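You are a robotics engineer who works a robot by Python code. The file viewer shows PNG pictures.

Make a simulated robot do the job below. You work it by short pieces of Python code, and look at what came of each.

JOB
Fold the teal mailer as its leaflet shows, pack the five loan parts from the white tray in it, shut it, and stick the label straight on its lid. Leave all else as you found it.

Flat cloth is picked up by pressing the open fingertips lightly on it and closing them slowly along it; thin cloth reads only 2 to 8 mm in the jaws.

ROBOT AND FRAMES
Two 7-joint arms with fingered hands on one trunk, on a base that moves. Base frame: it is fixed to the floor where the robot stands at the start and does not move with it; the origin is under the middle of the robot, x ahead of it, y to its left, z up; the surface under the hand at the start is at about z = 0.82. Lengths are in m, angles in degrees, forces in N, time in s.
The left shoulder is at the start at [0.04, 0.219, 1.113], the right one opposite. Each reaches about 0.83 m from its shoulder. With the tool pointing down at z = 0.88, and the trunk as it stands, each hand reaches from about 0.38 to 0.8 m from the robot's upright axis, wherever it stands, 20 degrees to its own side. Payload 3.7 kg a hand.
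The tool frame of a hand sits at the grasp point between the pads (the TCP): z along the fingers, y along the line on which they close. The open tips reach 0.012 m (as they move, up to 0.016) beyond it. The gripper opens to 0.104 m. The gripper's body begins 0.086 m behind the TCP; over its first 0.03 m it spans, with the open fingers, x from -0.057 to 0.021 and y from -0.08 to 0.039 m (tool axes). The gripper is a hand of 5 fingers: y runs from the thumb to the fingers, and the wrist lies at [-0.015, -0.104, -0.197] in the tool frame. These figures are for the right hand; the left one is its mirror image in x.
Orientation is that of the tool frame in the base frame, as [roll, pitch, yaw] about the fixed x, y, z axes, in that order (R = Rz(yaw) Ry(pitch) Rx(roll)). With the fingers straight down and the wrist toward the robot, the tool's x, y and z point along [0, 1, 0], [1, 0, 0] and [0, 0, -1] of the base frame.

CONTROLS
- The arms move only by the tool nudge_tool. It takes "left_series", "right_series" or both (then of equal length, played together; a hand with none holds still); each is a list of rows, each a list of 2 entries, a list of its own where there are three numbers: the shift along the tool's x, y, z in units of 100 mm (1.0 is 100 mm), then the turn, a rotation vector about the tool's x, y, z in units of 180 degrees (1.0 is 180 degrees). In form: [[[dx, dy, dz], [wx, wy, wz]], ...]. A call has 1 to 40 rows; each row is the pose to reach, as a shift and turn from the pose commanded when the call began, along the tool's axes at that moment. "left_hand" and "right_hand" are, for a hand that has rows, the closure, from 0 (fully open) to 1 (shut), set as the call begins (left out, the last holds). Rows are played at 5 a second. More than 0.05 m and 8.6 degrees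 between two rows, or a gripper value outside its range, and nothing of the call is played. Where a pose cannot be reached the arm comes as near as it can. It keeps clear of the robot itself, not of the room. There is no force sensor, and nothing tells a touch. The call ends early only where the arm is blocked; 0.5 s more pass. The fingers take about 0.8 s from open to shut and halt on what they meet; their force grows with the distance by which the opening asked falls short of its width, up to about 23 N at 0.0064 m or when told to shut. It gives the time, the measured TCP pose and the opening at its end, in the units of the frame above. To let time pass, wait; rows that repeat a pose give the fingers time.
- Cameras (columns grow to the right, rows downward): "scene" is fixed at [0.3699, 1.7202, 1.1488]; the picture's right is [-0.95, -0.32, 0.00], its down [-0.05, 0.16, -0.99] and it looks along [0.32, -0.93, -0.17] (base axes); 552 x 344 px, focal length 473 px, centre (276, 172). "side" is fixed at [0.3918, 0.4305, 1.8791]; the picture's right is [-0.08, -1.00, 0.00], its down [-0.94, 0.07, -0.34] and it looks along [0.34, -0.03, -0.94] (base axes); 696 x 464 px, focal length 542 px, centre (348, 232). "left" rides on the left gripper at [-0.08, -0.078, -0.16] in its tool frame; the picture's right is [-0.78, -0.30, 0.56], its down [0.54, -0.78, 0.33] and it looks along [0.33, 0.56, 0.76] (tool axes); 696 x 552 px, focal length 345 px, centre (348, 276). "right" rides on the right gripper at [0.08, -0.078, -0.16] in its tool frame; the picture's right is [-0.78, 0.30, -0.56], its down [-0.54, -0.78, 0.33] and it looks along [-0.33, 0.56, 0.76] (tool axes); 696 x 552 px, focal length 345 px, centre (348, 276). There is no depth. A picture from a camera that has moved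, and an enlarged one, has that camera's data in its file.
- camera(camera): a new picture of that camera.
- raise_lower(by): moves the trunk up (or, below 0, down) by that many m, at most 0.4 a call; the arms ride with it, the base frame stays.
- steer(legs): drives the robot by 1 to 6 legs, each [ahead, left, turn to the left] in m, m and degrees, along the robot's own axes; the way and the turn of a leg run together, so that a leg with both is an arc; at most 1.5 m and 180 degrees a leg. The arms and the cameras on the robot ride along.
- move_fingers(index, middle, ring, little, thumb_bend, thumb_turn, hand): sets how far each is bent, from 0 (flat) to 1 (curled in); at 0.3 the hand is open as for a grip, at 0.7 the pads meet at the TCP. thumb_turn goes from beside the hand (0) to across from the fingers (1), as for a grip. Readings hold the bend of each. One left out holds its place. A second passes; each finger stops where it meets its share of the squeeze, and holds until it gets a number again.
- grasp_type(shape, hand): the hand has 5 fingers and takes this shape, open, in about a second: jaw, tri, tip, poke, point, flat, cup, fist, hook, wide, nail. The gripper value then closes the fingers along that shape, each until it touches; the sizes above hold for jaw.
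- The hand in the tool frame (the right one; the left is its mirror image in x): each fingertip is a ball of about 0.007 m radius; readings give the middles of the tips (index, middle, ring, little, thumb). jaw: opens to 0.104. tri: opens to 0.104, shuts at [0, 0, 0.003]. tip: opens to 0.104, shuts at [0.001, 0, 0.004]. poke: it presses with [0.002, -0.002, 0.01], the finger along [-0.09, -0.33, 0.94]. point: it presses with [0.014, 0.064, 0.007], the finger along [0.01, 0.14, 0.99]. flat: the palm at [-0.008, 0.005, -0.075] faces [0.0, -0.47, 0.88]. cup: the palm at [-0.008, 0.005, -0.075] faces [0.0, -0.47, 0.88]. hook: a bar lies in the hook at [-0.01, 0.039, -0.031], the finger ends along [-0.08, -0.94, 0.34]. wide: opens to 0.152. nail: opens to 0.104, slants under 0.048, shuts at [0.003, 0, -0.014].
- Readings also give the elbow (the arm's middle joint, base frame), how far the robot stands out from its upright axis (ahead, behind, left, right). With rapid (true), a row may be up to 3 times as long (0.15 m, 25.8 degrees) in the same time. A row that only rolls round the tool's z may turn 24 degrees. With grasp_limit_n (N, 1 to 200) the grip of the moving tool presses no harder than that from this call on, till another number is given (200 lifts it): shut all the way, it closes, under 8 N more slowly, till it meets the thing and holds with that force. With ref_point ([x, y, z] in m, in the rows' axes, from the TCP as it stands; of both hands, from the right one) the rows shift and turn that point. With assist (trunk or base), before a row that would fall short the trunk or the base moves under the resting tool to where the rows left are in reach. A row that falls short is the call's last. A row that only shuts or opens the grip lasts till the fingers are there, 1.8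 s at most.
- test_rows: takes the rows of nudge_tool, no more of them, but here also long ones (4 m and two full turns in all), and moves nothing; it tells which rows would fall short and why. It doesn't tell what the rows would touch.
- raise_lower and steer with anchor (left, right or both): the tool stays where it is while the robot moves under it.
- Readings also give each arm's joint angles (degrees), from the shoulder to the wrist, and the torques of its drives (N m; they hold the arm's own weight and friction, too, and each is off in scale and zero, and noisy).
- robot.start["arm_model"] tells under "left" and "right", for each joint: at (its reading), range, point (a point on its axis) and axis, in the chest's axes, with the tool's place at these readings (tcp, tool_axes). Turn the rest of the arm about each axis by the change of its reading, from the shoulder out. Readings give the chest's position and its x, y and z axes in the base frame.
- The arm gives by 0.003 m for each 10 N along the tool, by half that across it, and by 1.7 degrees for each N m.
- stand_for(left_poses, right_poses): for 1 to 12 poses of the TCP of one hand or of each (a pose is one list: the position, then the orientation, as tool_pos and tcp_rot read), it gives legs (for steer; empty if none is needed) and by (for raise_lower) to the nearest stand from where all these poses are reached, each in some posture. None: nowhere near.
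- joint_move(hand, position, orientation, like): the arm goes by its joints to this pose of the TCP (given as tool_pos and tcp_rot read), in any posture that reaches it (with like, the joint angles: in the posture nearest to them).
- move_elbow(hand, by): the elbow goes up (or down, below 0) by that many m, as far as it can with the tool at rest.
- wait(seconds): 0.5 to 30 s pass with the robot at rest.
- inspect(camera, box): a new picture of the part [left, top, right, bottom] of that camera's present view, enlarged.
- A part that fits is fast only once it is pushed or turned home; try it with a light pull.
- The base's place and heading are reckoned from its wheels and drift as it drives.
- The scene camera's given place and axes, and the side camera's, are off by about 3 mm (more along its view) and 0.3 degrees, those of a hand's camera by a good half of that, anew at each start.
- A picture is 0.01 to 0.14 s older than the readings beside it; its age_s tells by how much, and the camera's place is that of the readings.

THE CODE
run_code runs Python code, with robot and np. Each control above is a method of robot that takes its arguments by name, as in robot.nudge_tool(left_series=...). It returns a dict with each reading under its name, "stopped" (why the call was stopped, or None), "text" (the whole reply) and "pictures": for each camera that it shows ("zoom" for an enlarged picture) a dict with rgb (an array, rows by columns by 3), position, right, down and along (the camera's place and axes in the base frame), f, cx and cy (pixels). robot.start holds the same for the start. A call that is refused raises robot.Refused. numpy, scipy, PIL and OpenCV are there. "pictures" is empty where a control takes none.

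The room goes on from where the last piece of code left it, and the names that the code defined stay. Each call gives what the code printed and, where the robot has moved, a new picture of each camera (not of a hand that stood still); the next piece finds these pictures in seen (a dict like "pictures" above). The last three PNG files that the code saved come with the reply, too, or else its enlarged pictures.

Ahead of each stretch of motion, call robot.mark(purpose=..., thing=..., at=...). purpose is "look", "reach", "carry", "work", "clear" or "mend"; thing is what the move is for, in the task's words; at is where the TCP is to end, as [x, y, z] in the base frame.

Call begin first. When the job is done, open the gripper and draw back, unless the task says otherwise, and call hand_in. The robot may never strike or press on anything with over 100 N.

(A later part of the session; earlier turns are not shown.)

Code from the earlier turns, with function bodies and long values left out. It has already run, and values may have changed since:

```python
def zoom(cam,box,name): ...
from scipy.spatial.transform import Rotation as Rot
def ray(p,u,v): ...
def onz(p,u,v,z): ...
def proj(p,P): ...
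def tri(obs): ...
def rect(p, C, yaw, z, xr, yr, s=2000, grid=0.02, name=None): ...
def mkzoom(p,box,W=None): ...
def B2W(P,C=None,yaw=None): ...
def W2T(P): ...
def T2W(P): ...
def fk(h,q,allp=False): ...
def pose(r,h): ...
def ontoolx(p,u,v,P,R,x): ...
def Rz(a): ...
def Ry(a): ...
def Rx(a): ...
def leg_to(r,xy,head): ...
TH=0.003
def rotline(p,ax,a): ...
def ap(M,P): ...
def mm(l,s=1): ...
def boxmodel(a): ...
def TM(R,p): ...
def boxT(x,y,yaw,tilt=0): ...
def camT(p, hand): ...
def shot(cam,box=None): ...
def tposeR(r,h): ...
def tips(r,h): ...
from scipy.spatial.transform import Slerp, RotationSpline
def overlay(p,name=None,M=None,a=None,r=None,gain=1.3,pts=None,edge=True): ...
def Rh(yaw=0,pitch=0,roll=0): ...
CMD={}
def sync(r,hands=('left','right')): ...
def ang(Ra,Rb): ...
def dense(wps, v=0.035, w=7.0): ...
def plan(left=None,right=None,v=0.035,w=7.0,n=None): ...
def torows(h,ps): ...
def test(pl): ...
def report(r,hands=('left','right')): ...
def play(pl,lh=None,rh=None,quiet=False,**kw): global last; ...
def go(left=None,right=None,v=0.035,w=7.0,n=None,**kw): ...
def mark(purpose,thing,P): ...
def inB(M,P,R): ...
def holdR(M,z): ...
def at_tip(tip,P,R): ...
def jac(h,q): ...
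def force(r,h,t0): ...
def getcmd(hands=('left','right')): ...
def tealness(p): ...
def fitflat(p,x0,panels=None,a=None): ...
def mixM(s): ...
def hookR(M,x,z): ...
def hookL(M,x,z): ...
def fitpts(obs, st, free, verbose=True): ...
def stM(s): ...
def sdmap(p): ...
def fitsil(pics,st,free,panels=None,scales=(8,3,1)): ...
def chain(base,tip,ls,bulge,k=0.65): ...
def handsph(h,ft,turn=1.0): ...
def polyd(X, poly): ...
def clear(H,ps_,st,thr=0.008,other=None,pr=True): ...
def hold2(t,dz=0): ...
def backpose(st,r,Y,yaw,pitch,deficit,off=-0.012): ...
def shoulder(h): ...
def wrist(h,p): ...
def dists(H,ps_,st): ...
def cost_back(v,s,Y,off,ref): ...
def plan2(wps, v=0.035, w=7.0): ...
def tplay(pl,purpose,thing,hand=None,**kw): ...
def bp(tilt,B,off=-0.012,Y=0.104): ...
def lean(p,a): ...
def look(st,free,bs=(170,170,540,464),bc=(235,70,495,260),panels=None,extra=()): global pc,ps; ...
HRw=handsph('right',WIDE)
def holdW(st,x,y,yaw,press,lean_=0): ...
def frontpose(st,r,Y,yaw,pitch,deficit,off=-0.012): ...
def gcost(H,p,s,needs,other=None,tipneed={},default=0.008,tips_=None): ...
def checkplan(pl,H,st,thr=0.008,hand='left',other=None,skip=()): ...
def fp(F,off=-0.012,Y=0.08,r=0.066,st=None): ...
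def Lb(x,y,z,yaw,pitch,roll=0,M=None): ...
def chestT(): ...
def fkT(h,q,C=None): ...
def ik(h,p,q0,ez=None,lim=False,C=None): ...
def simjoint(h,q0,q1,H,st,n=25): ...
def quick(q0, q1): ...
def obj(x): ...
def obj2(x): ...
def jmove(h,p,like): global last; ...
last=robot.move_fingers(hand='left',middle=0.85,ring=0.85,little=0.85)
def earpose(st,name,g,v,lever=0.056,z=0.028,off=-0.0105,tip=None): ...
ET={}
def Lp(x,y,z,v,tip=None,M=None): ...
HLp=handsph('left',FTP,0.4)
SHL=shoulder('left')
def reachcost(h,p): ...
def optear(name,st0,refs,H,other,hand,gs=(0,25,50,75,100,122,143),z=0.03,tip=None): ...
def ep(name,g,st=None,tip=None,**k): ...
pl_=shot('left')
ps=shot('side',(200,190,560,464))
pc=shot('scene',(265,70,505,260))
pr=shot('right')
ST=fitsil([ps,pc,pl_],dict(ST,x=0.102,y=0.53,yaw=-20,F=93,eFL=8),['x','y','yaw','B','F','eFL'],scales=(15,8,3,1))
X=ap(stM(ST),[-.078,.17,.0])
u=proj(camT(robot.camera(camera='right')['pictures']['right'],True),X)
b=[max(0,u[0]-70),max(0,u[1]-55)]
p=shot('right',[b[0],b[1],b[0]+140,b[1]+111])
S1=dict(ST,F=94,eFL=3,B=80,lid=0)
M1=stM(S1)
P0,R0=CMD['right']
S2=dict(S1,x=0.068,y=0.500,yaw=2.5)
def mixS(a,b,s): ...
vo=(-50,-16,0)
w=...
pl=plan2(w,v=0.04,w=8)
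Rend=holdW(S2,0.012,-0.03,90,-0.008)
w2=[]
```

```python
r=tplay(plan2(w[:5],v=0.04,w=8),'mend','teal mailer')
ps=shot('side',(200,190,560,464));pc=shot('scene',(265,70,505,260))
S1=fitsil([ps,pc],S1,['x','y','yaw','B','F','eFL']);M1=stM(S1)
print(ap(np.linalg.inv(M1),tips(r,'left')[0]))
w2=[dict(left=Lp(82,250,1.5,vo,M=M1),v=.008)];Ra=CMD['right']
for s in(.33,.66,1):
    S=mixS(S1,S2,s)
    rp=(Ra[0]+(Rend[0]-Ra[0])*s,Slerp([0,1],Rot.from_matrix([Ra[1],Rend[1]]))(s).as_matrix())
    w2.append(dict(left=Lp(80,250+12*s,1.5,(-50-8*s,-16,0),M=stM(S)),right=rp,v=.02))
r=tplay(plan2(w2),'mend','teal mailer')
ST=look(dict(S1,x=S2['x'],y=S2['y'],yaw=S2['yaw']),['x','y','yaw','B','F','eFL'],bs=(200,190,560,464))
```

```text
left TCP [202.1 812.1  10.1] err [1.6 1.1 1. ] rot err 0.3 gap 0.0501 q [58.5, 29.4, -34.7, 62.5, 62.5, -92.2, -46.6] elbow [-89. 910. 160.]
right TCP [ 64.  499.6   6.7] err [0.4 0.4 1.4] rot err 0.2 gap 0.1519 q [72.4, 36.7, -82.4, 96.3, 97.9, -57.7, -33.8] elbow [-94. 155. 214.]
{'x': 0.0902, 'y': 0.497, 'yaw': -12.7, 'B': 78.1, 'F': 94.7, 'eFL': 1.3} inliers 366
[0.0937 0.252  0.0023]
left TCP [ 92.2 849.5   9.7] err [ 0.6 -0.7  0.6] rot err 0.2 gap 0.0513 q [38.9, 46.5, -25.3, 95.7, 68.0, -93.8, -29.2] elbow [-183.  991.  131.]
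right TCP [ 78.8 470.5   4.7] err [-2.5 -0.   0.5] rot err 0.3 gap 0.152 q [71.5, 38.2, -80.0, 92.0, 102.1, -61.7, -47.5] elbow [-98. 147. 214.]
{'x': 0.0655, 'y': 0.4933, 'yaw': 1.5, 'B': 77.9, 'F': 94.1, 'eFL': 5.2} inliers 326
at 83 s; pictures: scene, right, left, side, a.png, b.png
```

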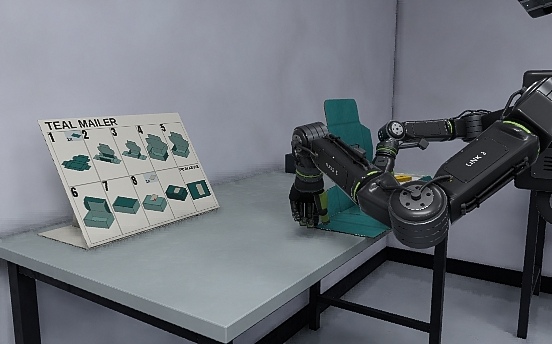

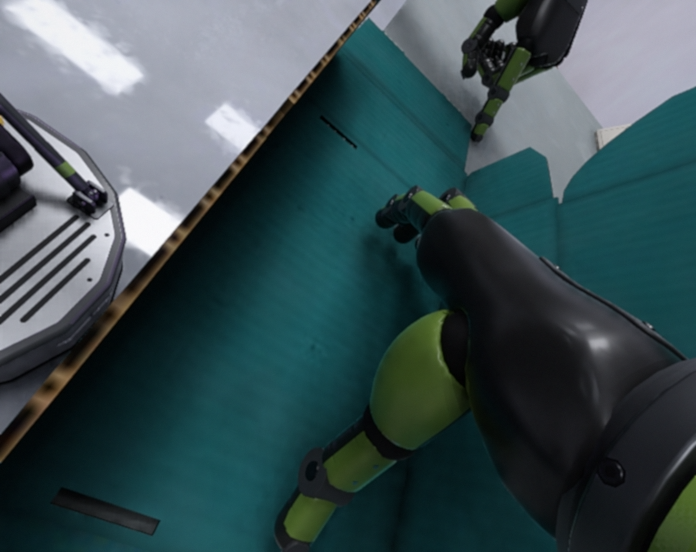

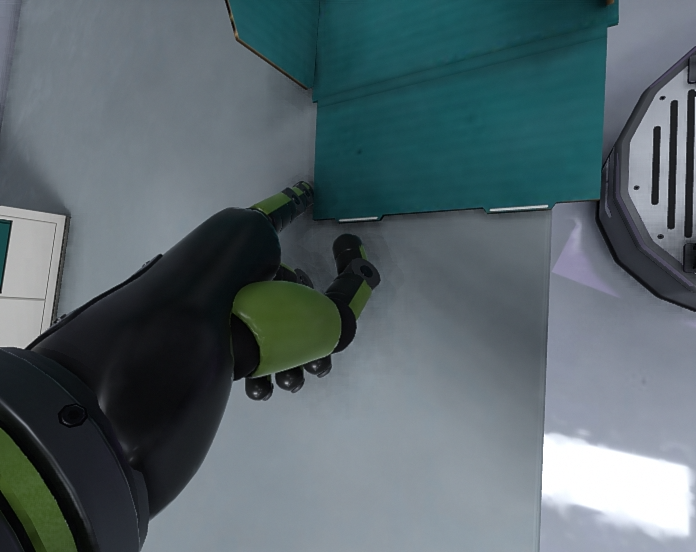

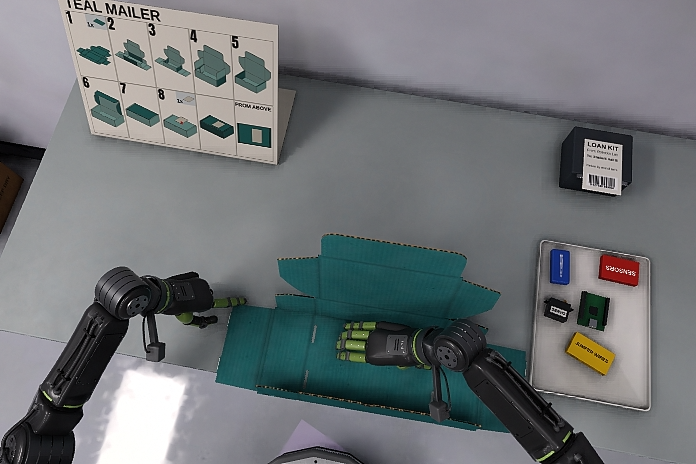

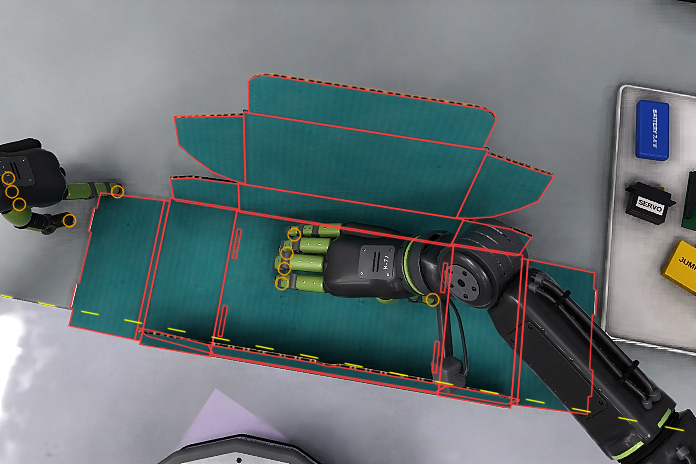

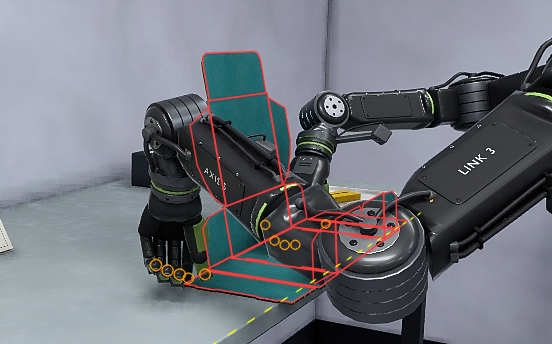

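```python
ST.update(eFL=2,lid=0);M0=stM(ST)
HRp=holdW(ST,0.030,-0.034,90,0.0075,4)
print(clear(HRw,HRp,dict(ST,B=86,eBL=145),0.015))
SB=dict(ST,B=84)
ET['eBL']=optear('eBL',SB,lambda g:np.array([-94+g*0.11,-4,0]),HLp,(HRw,HRp),'left',z=0.024)
def ep(name,g,st=None,tip=None,z=0.024,**k):
    T=ET[name];v=[np.interp(g,list(T),[T[q][i] for q in T]) for i in range(3)]
    return earpose(st or ST,name,g,v,z=z,tip=tip,**k)[1]
w=[dict(left=Lp(102,250,24,(-68,-14,-4)),right=holdW(ST,0.028,-0.034,90,-0.004,4)),dict(left=Lp(112,210,26,(-86,-12,-10)),right=HRp),dict(left=ep('eBL',0,off=-0.017),v=.02)]
pl=plan2(w,v=0.03,w=8);a=checkplan(pl,HLp,ST,0.005,'left',HRw,skip=('table',))
if not a:
    r=tplay(pl,'reach','teal mailer left back ear')
    r=tplay(plan2([dict(left=ep('eBL',g,SB),v=.014) for g in(5,25,45)]),'work','teal mailer left back ear')
    ST=look(dict(ST,B=85,eBL=38),['x','y','yaw','B','eBL'],bs=(200,190,560,464))
```

```text
[('floor', 'thT', -8.0), ('back', 'litT', 1.2), ('lid', 'palm', 5.1), ('eBL', 'mid2', 0.2), ('dR', 'wrist', 6.5), ('SR', 'thT', 1.2), ('table', 'thT', -5.2)]
eBL 0 [-99.  -5. -10.] 1.6 [('eBL', 'idxT', 0.5)]
eBL 25 [-95.  -4.  -5.] 0.7 [('eBL', 'idxT', 0.5)]
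eBL 50 [-92.  -4.  -2.] 0.3 [('eBL', 'idxT', 0.5)]
eBL 75 [-89.  -4.  -1.] 0.2 [('eBL', 'idxT', 0.5)]
eBL 100 [-86.  -4.  -1.] 0.2 [('eBL', 'idxT', 0.5)]
eBL 122 [-83.  -4.  -0.] 0.1 [('eBL', 'idxT', 0.5)]
eBL 143 [-78.  -1.  -0.] 1.6 [('eBL', 'idxT', 0.5), ('dL', 'palm', 7.9), ('OTHER mid2', 'idxT', 18.9)]
left rows 7
left TCP [182.6 770.7   7. ] err [1.3 2.9 1.4] rot err 0.2 gap 0.0501 q [67.2, 19.9, -36.8, 37.1, 74.7, -104.2, -82.8] elbow [-54. 862. 191.]
right TCP [ 96.6 460.6  -5.4] err [-0.7  0.5  5.9] rot err 1.0 gap 0.1517 q [69.9, 39.5, -79.4, 91.4, 99.7, -58.3, -50.8] elbow [-108.  140.  208.]
left TCP [121.9 758.4  13.4] err [-1.5  0.7  0.2] rot err 0.2 gap 0.0501 q [48.7, 31.7, -29.1, 78.0, 78.2, -100.3, -61.7] elbow [-119.  923.  126.]
{'x': 0.0655, 'y': 0.4933, 'yaw': 1.5, 'B': 82.6, 'eBL': 33.4} inliers 272
at 87 s; pictures: scene, right, left, side, a.png, b.png
```

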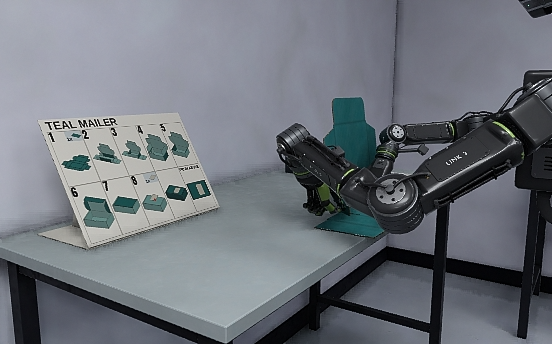

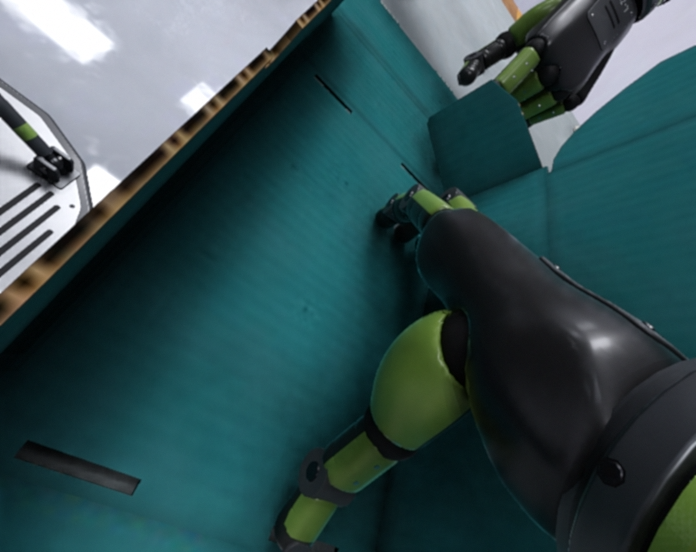

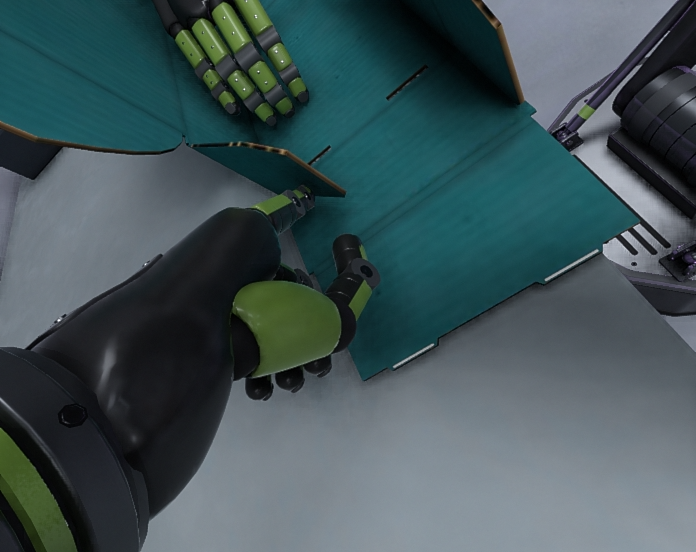

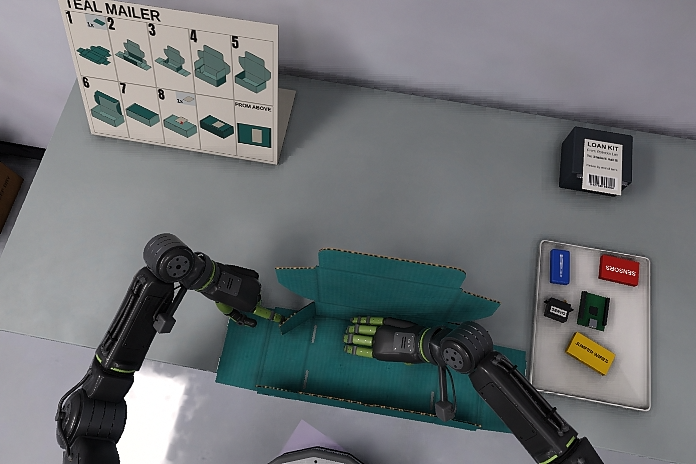

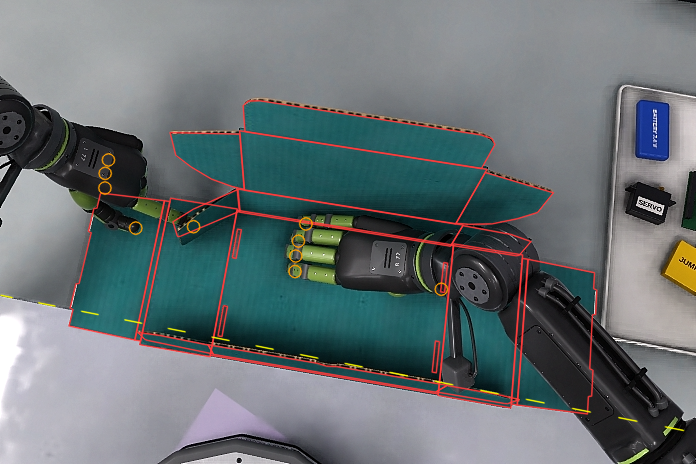

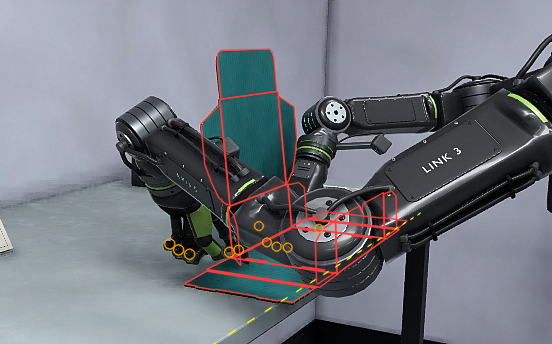

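```python
r=tplay(plan2([dict(left=ep('eBL',g,dict(ST,B=b)),v=.016) for g,b in((70,81),(95,79),(120,77),(141,76))]),'work','teal mailer left back ear')
ST=look(dict(ST,B=76,eBL=135),['x','y','yaw','B'],bs=(200,190,560,464),panels=['tuck','dL','dR','iL','iR','front'])
pz=shot('side',(270,285,390,365));overlay(pz,'a.png',stM(ST),ST,last,gain=2)
pl_=shot('left',(190,80,480,310));overlay(pl_,'b.png',stM(ST),ST,last,gain=2);
```

```text
left TCP [ 98.  673.6  14.7] err [-1.1  0.6  0. ] rot err 0.2 gap 0.049 q [41.6, 29.2, -30.2, 95.9, 70.9, -89.5, -37.5] elbow [-139.  912.   94.]
{'x': 0.0659, 'y': 0.4932, 'yaw': 1.4, 'B': 77.8} inliers 223
at 89 s; pictures: scene, left, side, a.png, b.png
```

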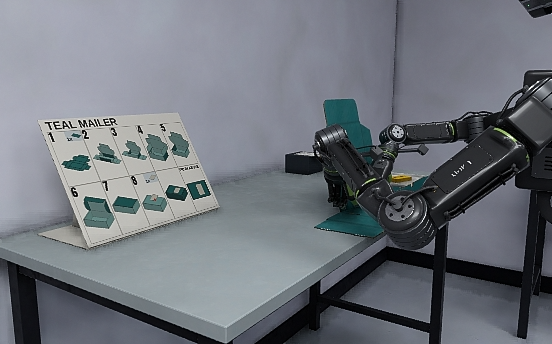

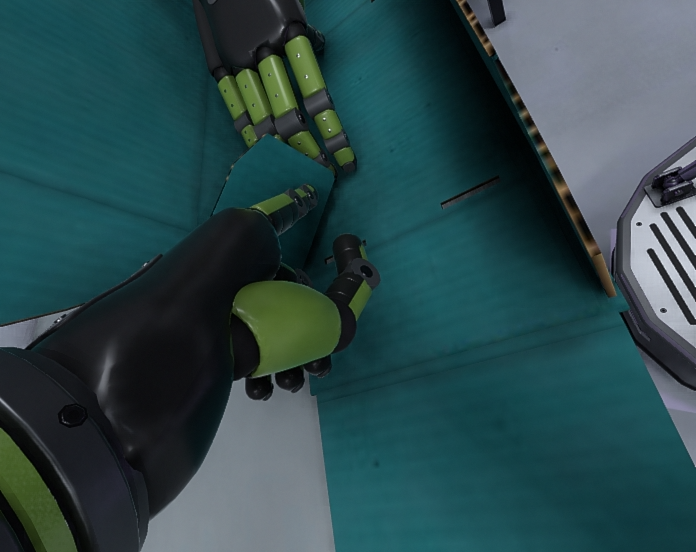

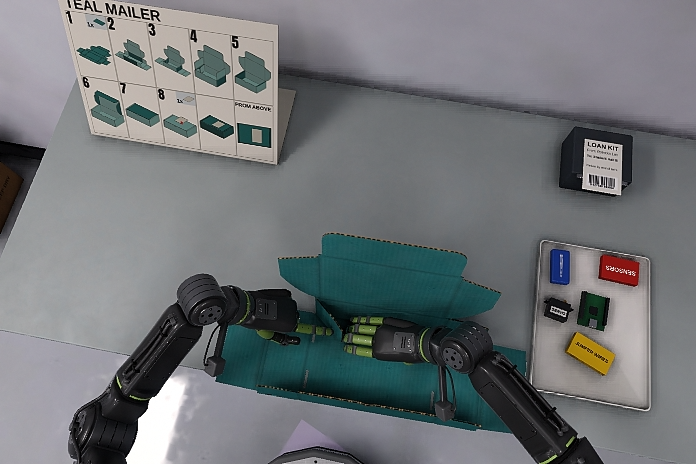

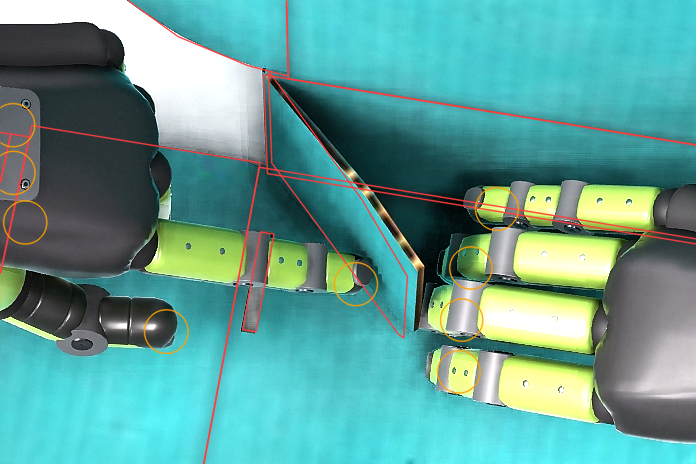

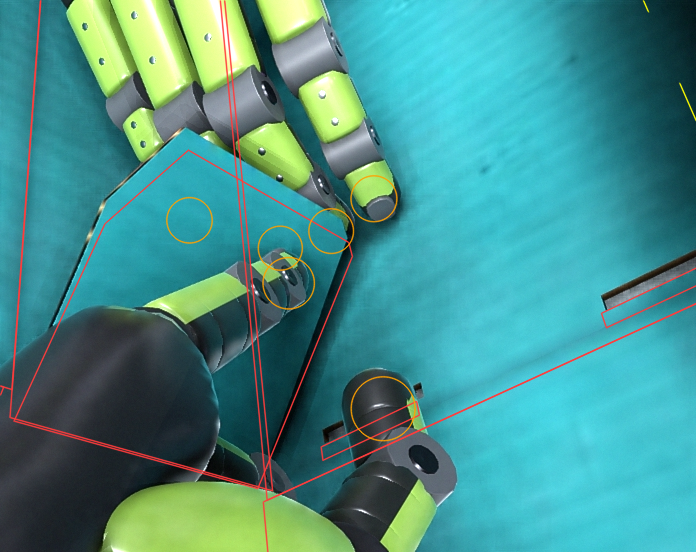

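```python
print(fitpts([('eBL',(142,200),pz,424,267),('eBL',(154.5,175),pz,357,173)],ST,['eBL'])['eBL'])
w=[dict(left=ep('eBL',g,dict(ST,B=78)),v=.022) for g in(115,92)]+[dict(left=Lp(28,165,45,(-84,-4,0)),v=.03),dict(left=Lp(0,215,100,(-75,-4,0)))]
r=tplay(plan2(w),'clear','teal mailer left back ear')
ST=look(dict(ST,eBL=90),['x','y','yaw','B'],bs=(200,190,560,464),panels=['tuck','dL','dR','iL','iR','front'])
pz=shot('side',(240,285,405,410));overlay(pz,'a.png',stM(ST),ST,last,gain=2)
pr=shot('right',(290,10,640,288));overlay(pr,'b.png',stM(ST),ST,last,gain=2);
```

```text
{'eBL': 139.4} res mm [-0.6, -0.5, 4.7, 6.1]
139.39602949061654
left TCP [ 46.6 802.4  86.9] err [ 1.8  0.7 -0.7] rot err 0.4 gap 0.0498 q [38.0, 48.5, -16.5, 107.5, 85.8, -98.2, -35.9] elbow [-192. 1000.  134.]
{'x': 0.0659, 'y': 0.4929, 'yaw': 1.4, 'B': 76.5} inliers 182
at 91 s; pictures: scene, left, side, a.png, b.png
```

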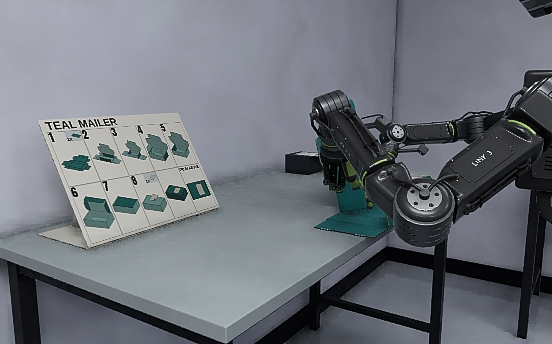

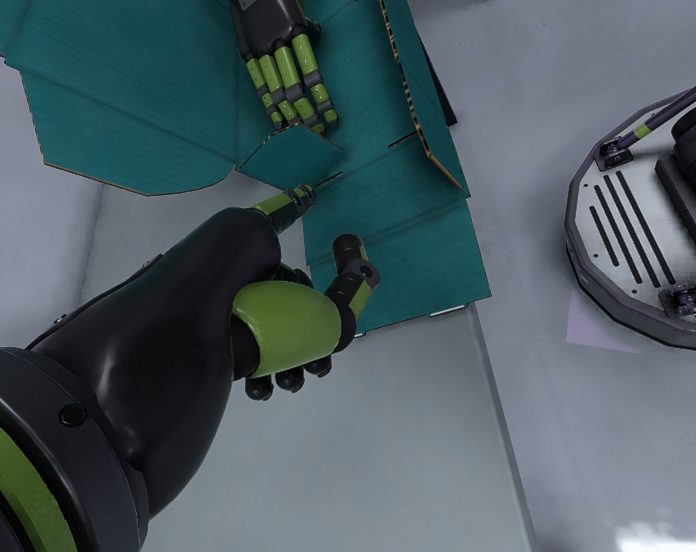

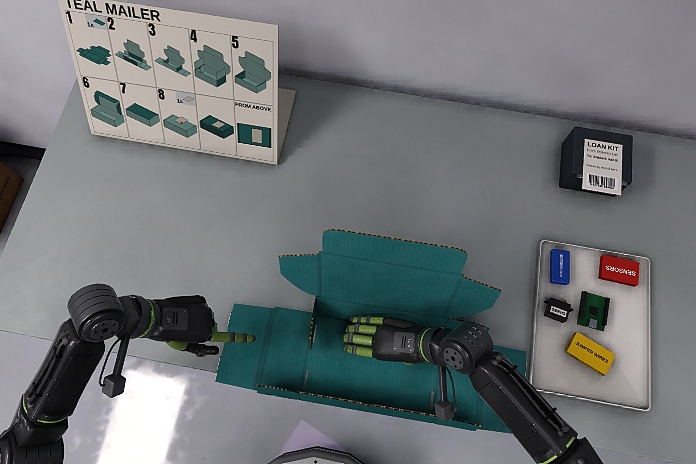

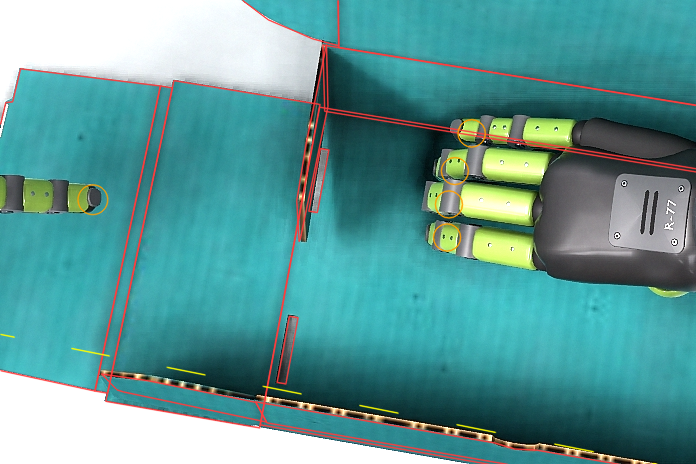

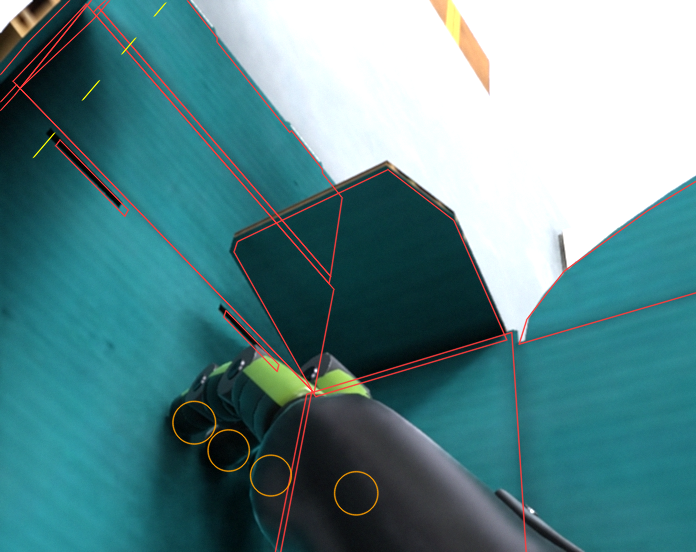

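```python
ST.update(eBL=91,eFL=2,F=94)
def jawtips(h,c):
    o=np.array([[0.006,0.059,0.003],[-0.011,0.059,0.004],[-0.028,0.06,0],[-0.043,0.057,-0.019],[0,-0.06,0.002]])
    m=np.array([[0.006,0.0412,0.0041],[-0.011,0.0416,0.0043],[-0.027,0.0413,-0.0005],[-0.042,0.0419,-0.0117],[0,-0.0426,0.003]])
    s=np.array([[0.006,0.007,0.004],[-0.011,0.007,0.004],[-0.027,0.008,0],[-0.042,0.01,-0.012],[0,-0.008,0.003]])
    t=np.array([[np.interp(c,[0,.35,1],[o[i,j],m[i,j],s[i,j]]) for j in range(3)] for i in range(5)])
    return t*[1 if h=='right' else -1,1,1]
def HJ(h,c): return handsph(h,jawtips(h,c))
def earpinch(st,name,g,F,s=0.054,z=0.060,dz=0,lag=0):
    q=dict(st,F=F);q[name]=g;A=stM(q)@boxmodel(q)[name][0];sy=1 if name[2]=='L' else -1
    P=ap(A,[-(0.0815+z),sy*(0.123+s),-TH/2]);Rw=stM(q)[:3,:3]@Ry(F-90)@Rh(-sy*(g-lag))
    return q,(P+[0,0,dz],Rw)
mark('reach','teal mailer left front ear',earpinch(ST,'eFL',2,94)[1][0])
last=robot.grasp_type(shape='jaw',hand='left');print(last['left_bend'])
for g in(0,40,80,110,140):
    q,p=earpinch(ST,'eFL',g,87);print(g,clear(HJ('left',0.97),p,q,0.008,(HRw,holdW(ST,0.02,-0.034,90,0.006,2))),np.linalg.norm(wrist('left',p)-SHL).round(3))
q,pp=earpinch(ST,'eFL',2,94)
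w=[dict(left=(pp[0]+[0.015,0.07,0.065],stM(ST)[:3,:3]@Rh(-35))),dict(left=(pp[0]+[0,0,0.045],pp[1]))]
pl=plan2(w,v=0.04,w=8);a=checkplan(pl,HJ('left',0.3),ST,0.008,'left',HRw)
if not a:
    r=tplay(pl,'reach','teal mailer left front ear',lh=0.5);print(r['left_fingertips'],r['left_bend'])
    pl_=shot('left');overlay(pl_,'a.png',stM(ST),ST,last,gain=1.5)
```

```text
[0.31, 0.32, 0.33, 0.37, 0.34, 0.97]
0 [('eFL', 'idxT', 0.1)] 0.225
40 [('eFL', 'idxT', 0.1)] 0.275
80 [('eBL', 'litT', 3.7), ('eFL', 'idxT', 0.1)] 0.359
110 [('eFL', 'idxT', 0.1)] 0.416
140 [('front', 'idx2', 1.3), ('eFL', 'idxT', 0.1)] 0.455
left rows 11
left TCP [-15.8 669.  105.4] err [-2.   1.  -0.8] rot err 0.4 gap 0.0516 q [60.6, 37.0, -54.6, 139.6, 49.8, -115.6, 77.4] elbow [-101.  944.  173.]
[[-0.0052, 0.033, 0.0041], [0.0104, 0.0331, 0.0034], [0.027, 0.034, 0.0002], [0.0421, 0.0357, -0.0121], [0.0001, -0.034, 0.0034]] [0.5, 0.5, 0.5, 0.5, 0.5, 1.0]
at 95 s; pictures: scene, left, side, a.png
```

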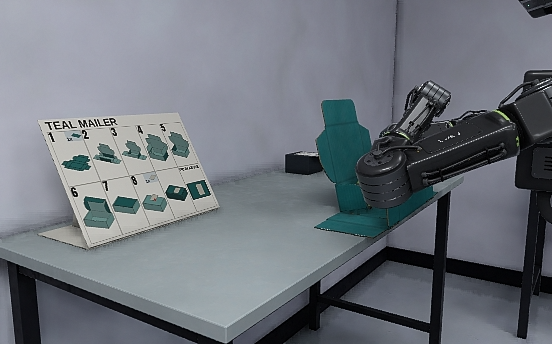

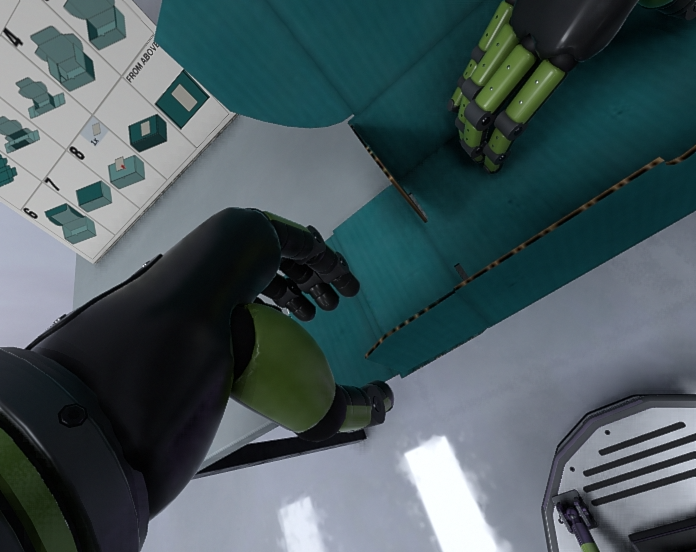

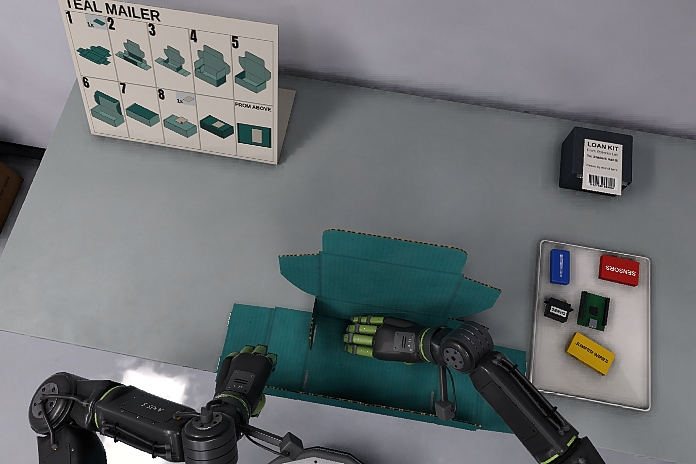

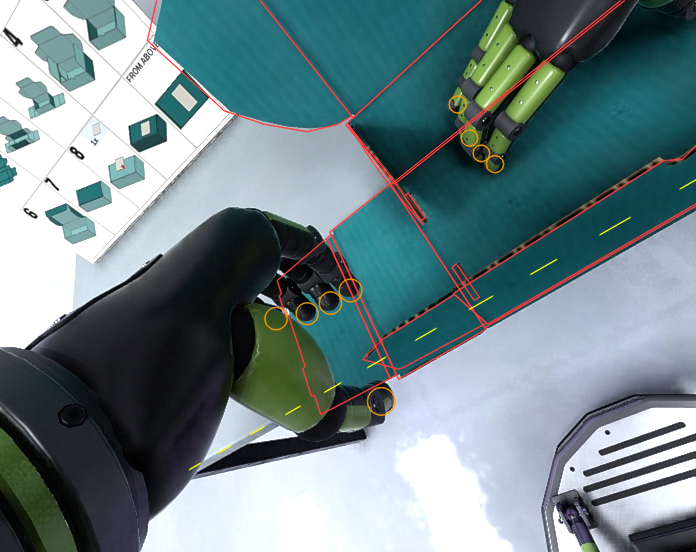

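```python
getcmd()
q,pp=earpinch(ST,'eFL',2,94)
S2=dict(ST,x=0.061,y=0.536,yaw=1.5)
p2=earpinch(S2,'eFL',2,91)[1]
P0,R0=CMD['right']
wa=[dict(left=pp,v=.025)]
wb=[dict(right=(P0+[-0.004,0,0.014],R0),n=2),dict(left=p2,right=holdW(S2,0.018,-0.036,90,-0.007,2),v=.016)]
t=test(plan2(wa+wb))
if 'every row' in t['text']:
    r=tplay(plan2(wa),'reach','teal mailer left front ear')
    r=go(left=[pp],n=3,lh=1.0,grasp_limit_n=16);print(r['left_finger_gap'],r['left_fingertips'])
    r=tplay(plan2(wb),'carry','teal mailer')
    pl_=shot('left')
    ST=look(dict(S2,F=91),['x','y','yaw','B','F'],bs=(200,190,560,464),extra=[pl_],panels=['tuck','dL','dR','iL','iR','front','eFR','eBR'])
    overlay(pl_,'b.png',stM(ST),ST,last,gain=1.5);print(ap(np.linalg.inv(stM(ST)),tips(last,'left')))
```

```text
left aim-record [ 0.  -0.   0.2] 0.07 deg res 0.0013
right aim-record [-0.2  0.1 -0.3] 0.04 deg res 0.0012
left hand would fall short: row 8 (row 8: joint 4 at its end (1 is at the shoulder); short by 0.01 m and 1.0 degrees; the last pose is in reach with the trunk moved by 0.05 m; with assist the robot looks for a place from which the rows are in reach)
left fingertips at the last pose, as now bent (base frame): [[0.501, 0.595, 0.877], [0.505, 0.611, 0.877], [0.51, 0.626, 0.881], [0.517, 0.641, 0.893], [0.438, 0.619, 0.879]]
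right fingertips at the last pose, as now bent (base frame): [[0.528, 0.461, 0.838], [0.544, 0.458, 0.837], [0.56, 0.454, 0.841], [0.576, 0.445, 0.863], [0.495, 0.298, 0.839]]
at 95 s; pictures: scene, side
```

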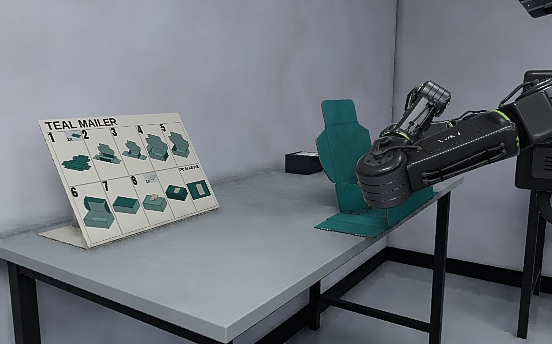

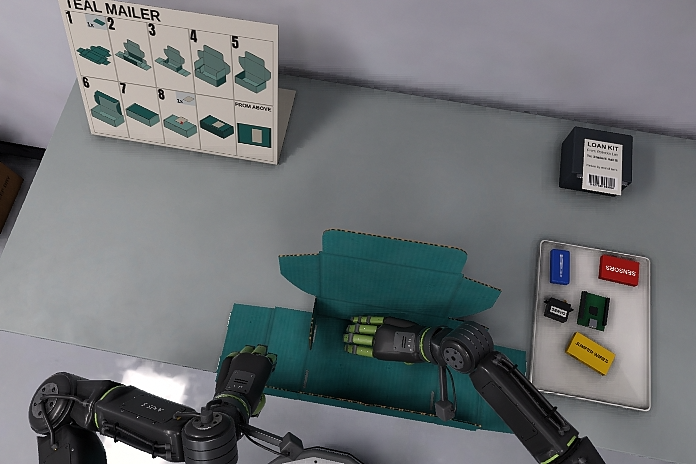

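```python
def earpinch(st,name,g,F,s=0.054,z=0.060,dz=0,lag=0,pit=None):
    q=dict(st,F=F);q[name]=g;A=stM(q)@boxmodel(q)[name][0];sy=1 if name[2]=='L' else -1
    P=ap(A,[-(0.0815+z),sy*(0.123+s),-TH/2]);pit=-7*max(0,1-g/60) if pit is None else pit
    return q,(P+[0,0,dz],stM(q)[:3,:3]@Rh(-sy*(g-lag),pit))
q,pp=earpinch(ST,'eFL',2,94);p2=earpinch(S2,'eFL',2,92)[1]
wa=[dict(left=pp,v=.025)]
wb=[dict(right=(P0+[-0.004,0,0.014],R0),n=2),dict(left=p2,right=holdW(S2,0.018,-0.036,90,-0.007,2),v=.016)]
t=test(plan2(wa+wb))
if 'every row' in t['text']:
    r=tplay(plan2(wa),'reach','teal mailer left front ear')
    r=go(left=[pp],n=3,lh=1.0,grasp_limit_n=16);print(r['left_finger_gap'],r['left_fingertips'])
    r=tplay(plan2(wb),'carry','teal mailer')
    pl_=shot('left')
    ST=look(dict(S2,F=91),['x','y','yaw','B','F'],bs=(200,190,560,464),extra=[pl_],panels=['tuck','dL','dR','iL','iR','front','eFR','eBR'])
    overlay(pl_,'b.png',stM(ST),ST,last,gain=1.5);print(ap(np.linalg.inv(stM(ST)),tips(last,'left')))
```

```text
every row is in reach
left fingertips at the last pose, as now bent (base frame): [[0.501, 0.595, 0.874], [0.506, 0.611, 0.874], [0.511, 0.626, 0.877], [0.519, 0.641, 0.889], [0.439, 0.618, 0.882]]
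right fingertips at the last pose, as now bent (base frame): [[0.528, 0.461, 0.838], [0.544, 0.458, 0.837], [0.56, 0.454, 0.841], [0.576, 0.445, 0.863], [0.495, 0.298, 0.839]]
left TCP [-14.6 668.5  60.7] err [-0.8  0.4 -0.5] rot err 0.2 gap 0.0516 q [61.2, 41.2, -65.4, 137.6, 46.8, -106.2, 80.1] elbow [-115.  962.  182.]
left TCP [-14.9 668.2  60.7] err [-1.1  0.2 -0.5] rot err 0.2 gap 0.0036 q [61.1, 41.2, -65.3, 137.6, 46.8, -106.1, 80.0] elbow [-115.  962.  182.]
0.0036 [[-0.0046, 0.0073, 0.0019], [0.0118, 0.0051, 0.0045], [0.0272, 0.0033, 0.0011], [0.0429, 0.0049, -0.0128], [0.0, -0.006, 0.0021]]
left TCP [-21.9 710.4  62.7] err [-0.8 -0.5  1.3] rot err 0.2 gap 0.0023 q [63.1, 52.6, -66.5, 141.3, 50.3, -98.8, 78.1] elbow [-151. 1008.  205.]
right TCP [ 81.4 500.4   5. ] err [ 0.9 -0.1  1.8] rot err 0.2 gap 0.152 q [72.5, 35.1, -81.7, 93.2, 97.8, -58.4, -42.3] elbow [-84. 164. 215.]
{'x': 0.0535, 'y': 0.5307, 'yaw': -3.5, 'B': 76.4, 'F': 96.3} inliers 296
[[-0.079   0.1704  0.0561]
 [-0.0842  0.1881  0.0552]
 [-0.0845  0.2021  0.0583]
 [-0.0821  0.2179  0.072 ]
 [-0.0936  0.1745  0.0583]]
at 101 s; pictures: scene, right, left, side, a.png, b.png
```

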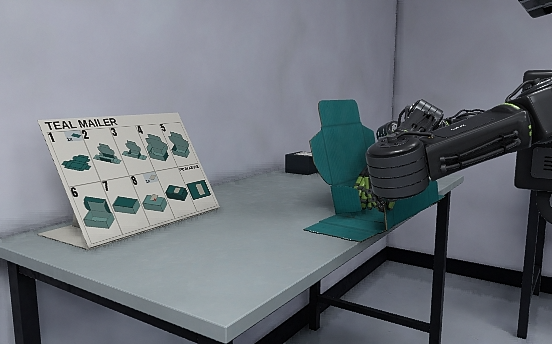

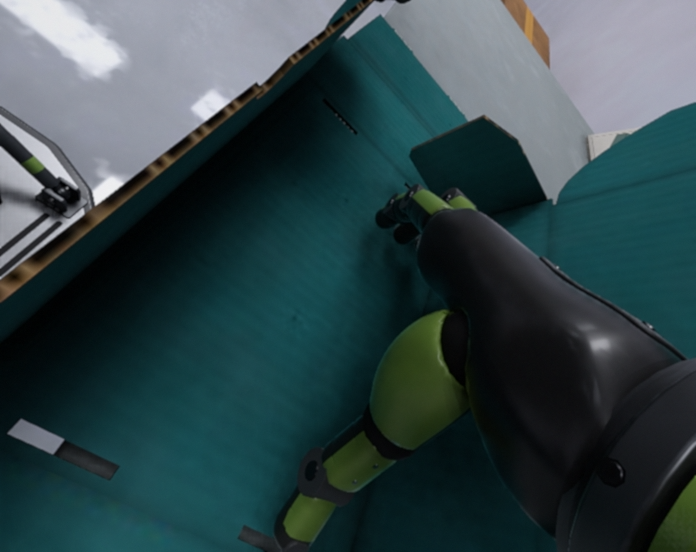

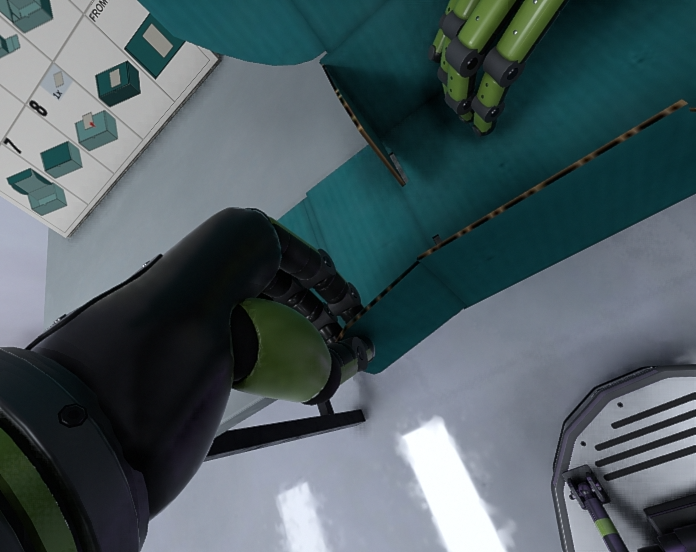

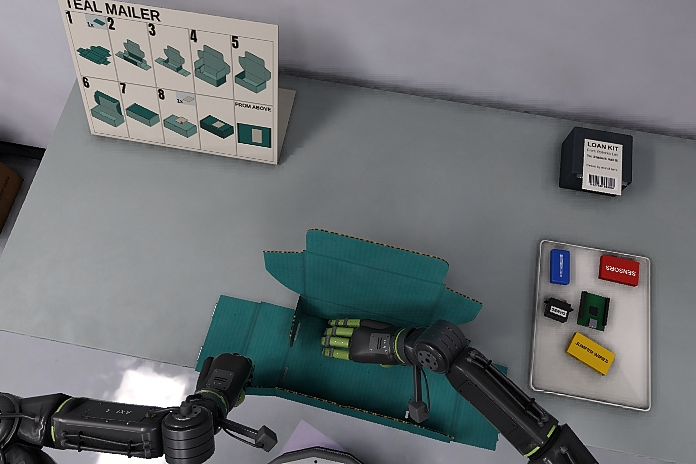

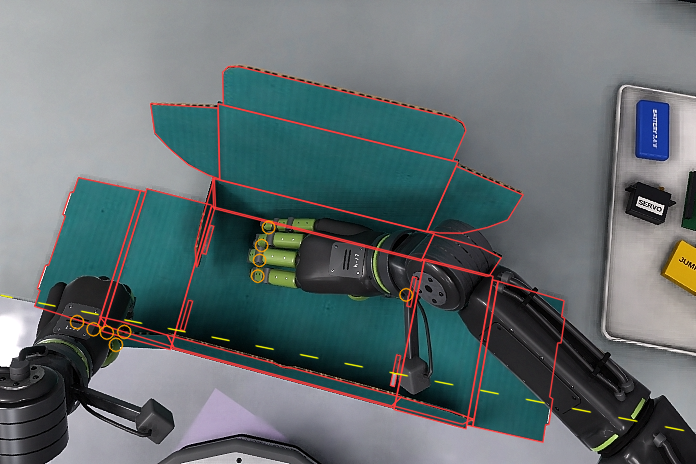

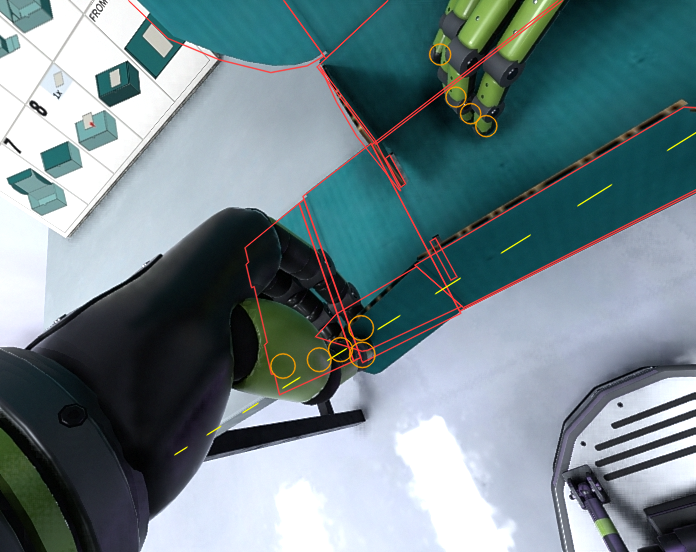

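```python
A=stM(ST)@boxmodel(ST)['front'][0];loc=ap(np.linalg.inv(A),CMD['left'][0]);print(loc)
zz_=-loc[0]-0.0815;ss_=np.hypot(loc[1]-0.123,loc[2]+TH/2);g0=np.degrees(np.arctan2(loc[2]+TH/2,loc[1]-0.123));print(zz_,ss_,g0)
HRp=holdW(ST,0.022,-0.036,90,0.007,2)
def pin(g,F=87.5,lag=-8,st=None): return earpinch(st or ST,'eFL',g,F,s=ss_,z=zz_,lag=lag)[1]
w=[dict(right=(HRp[0]+[0,0,0.011],HRp[1])),dict(right=HRp,n=1.5),dict(left=pin(5,91),w=6)]+[dict(left=pin(g),w=7.5) for g in(25,50,75,100)]+[dict(left=pin(120,lag=-5),w=7),dict(left=pin(139,lag=-3),w=6)]
pl=plan2(w)
r=tplay(pl,'work','teal mailer left front ear')
pl_=shot('left');pr=shot('right')
ST=look(dict(ST,F=88,eFL=137),['x','y','yaw','B','F'],bs=(200,190,560,464),extra=[pl_,pr],panels=['tuck','dL','dR','iL','iR','front','eFR','eBR'])
overlay(pl_,'a.png',stM(ST),ST,last,gain=1.6);overlay(pr,'b.png',stM(ST),ST,last,gain=1.8);print(ap(np.linalg.inv(stM(ST)),tips(last,'left')))
```

```text
[-0.1406  0.1753 -0.012 ]
0.0590984950851209 0.05333011124692664 -11.389654841065397
left TCP [ 10.3 614.4  63.8] err [ 0.8 -1.9  1.7] rot err 0.5 gap 0.0035 q [71.0, 28.0, -68.5, 91.3, 110.2, -97.5, -80.5] elbow [-63. 897. 207.]
right TCP [ 75.1 492.5  -5.6] err [ 1.4 -0.9  5.2] rot err 0.9 gap 0.1518 q [70.8, 38.0, -82.4, 97.4, 93.4, -54.1, -35.8] elbow [-98. 149. 211.]
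{'x': 0.0535, 'y': 0.5304, 'yaw': -3.2, 'B': 76.4, 'F': 83.2} inliers 291
[[-0.0558  0.0823  0.059 ]
 [-0.0442  0.071   0.0582]
 [-0.0341  0.059   0.061 ]
 [-0.0258  0.0444  0.0739]
 [-0.0403  0.0857  0.0586]]
at 106 s; pictures: scene, right, left, side, a.png, b.png
```

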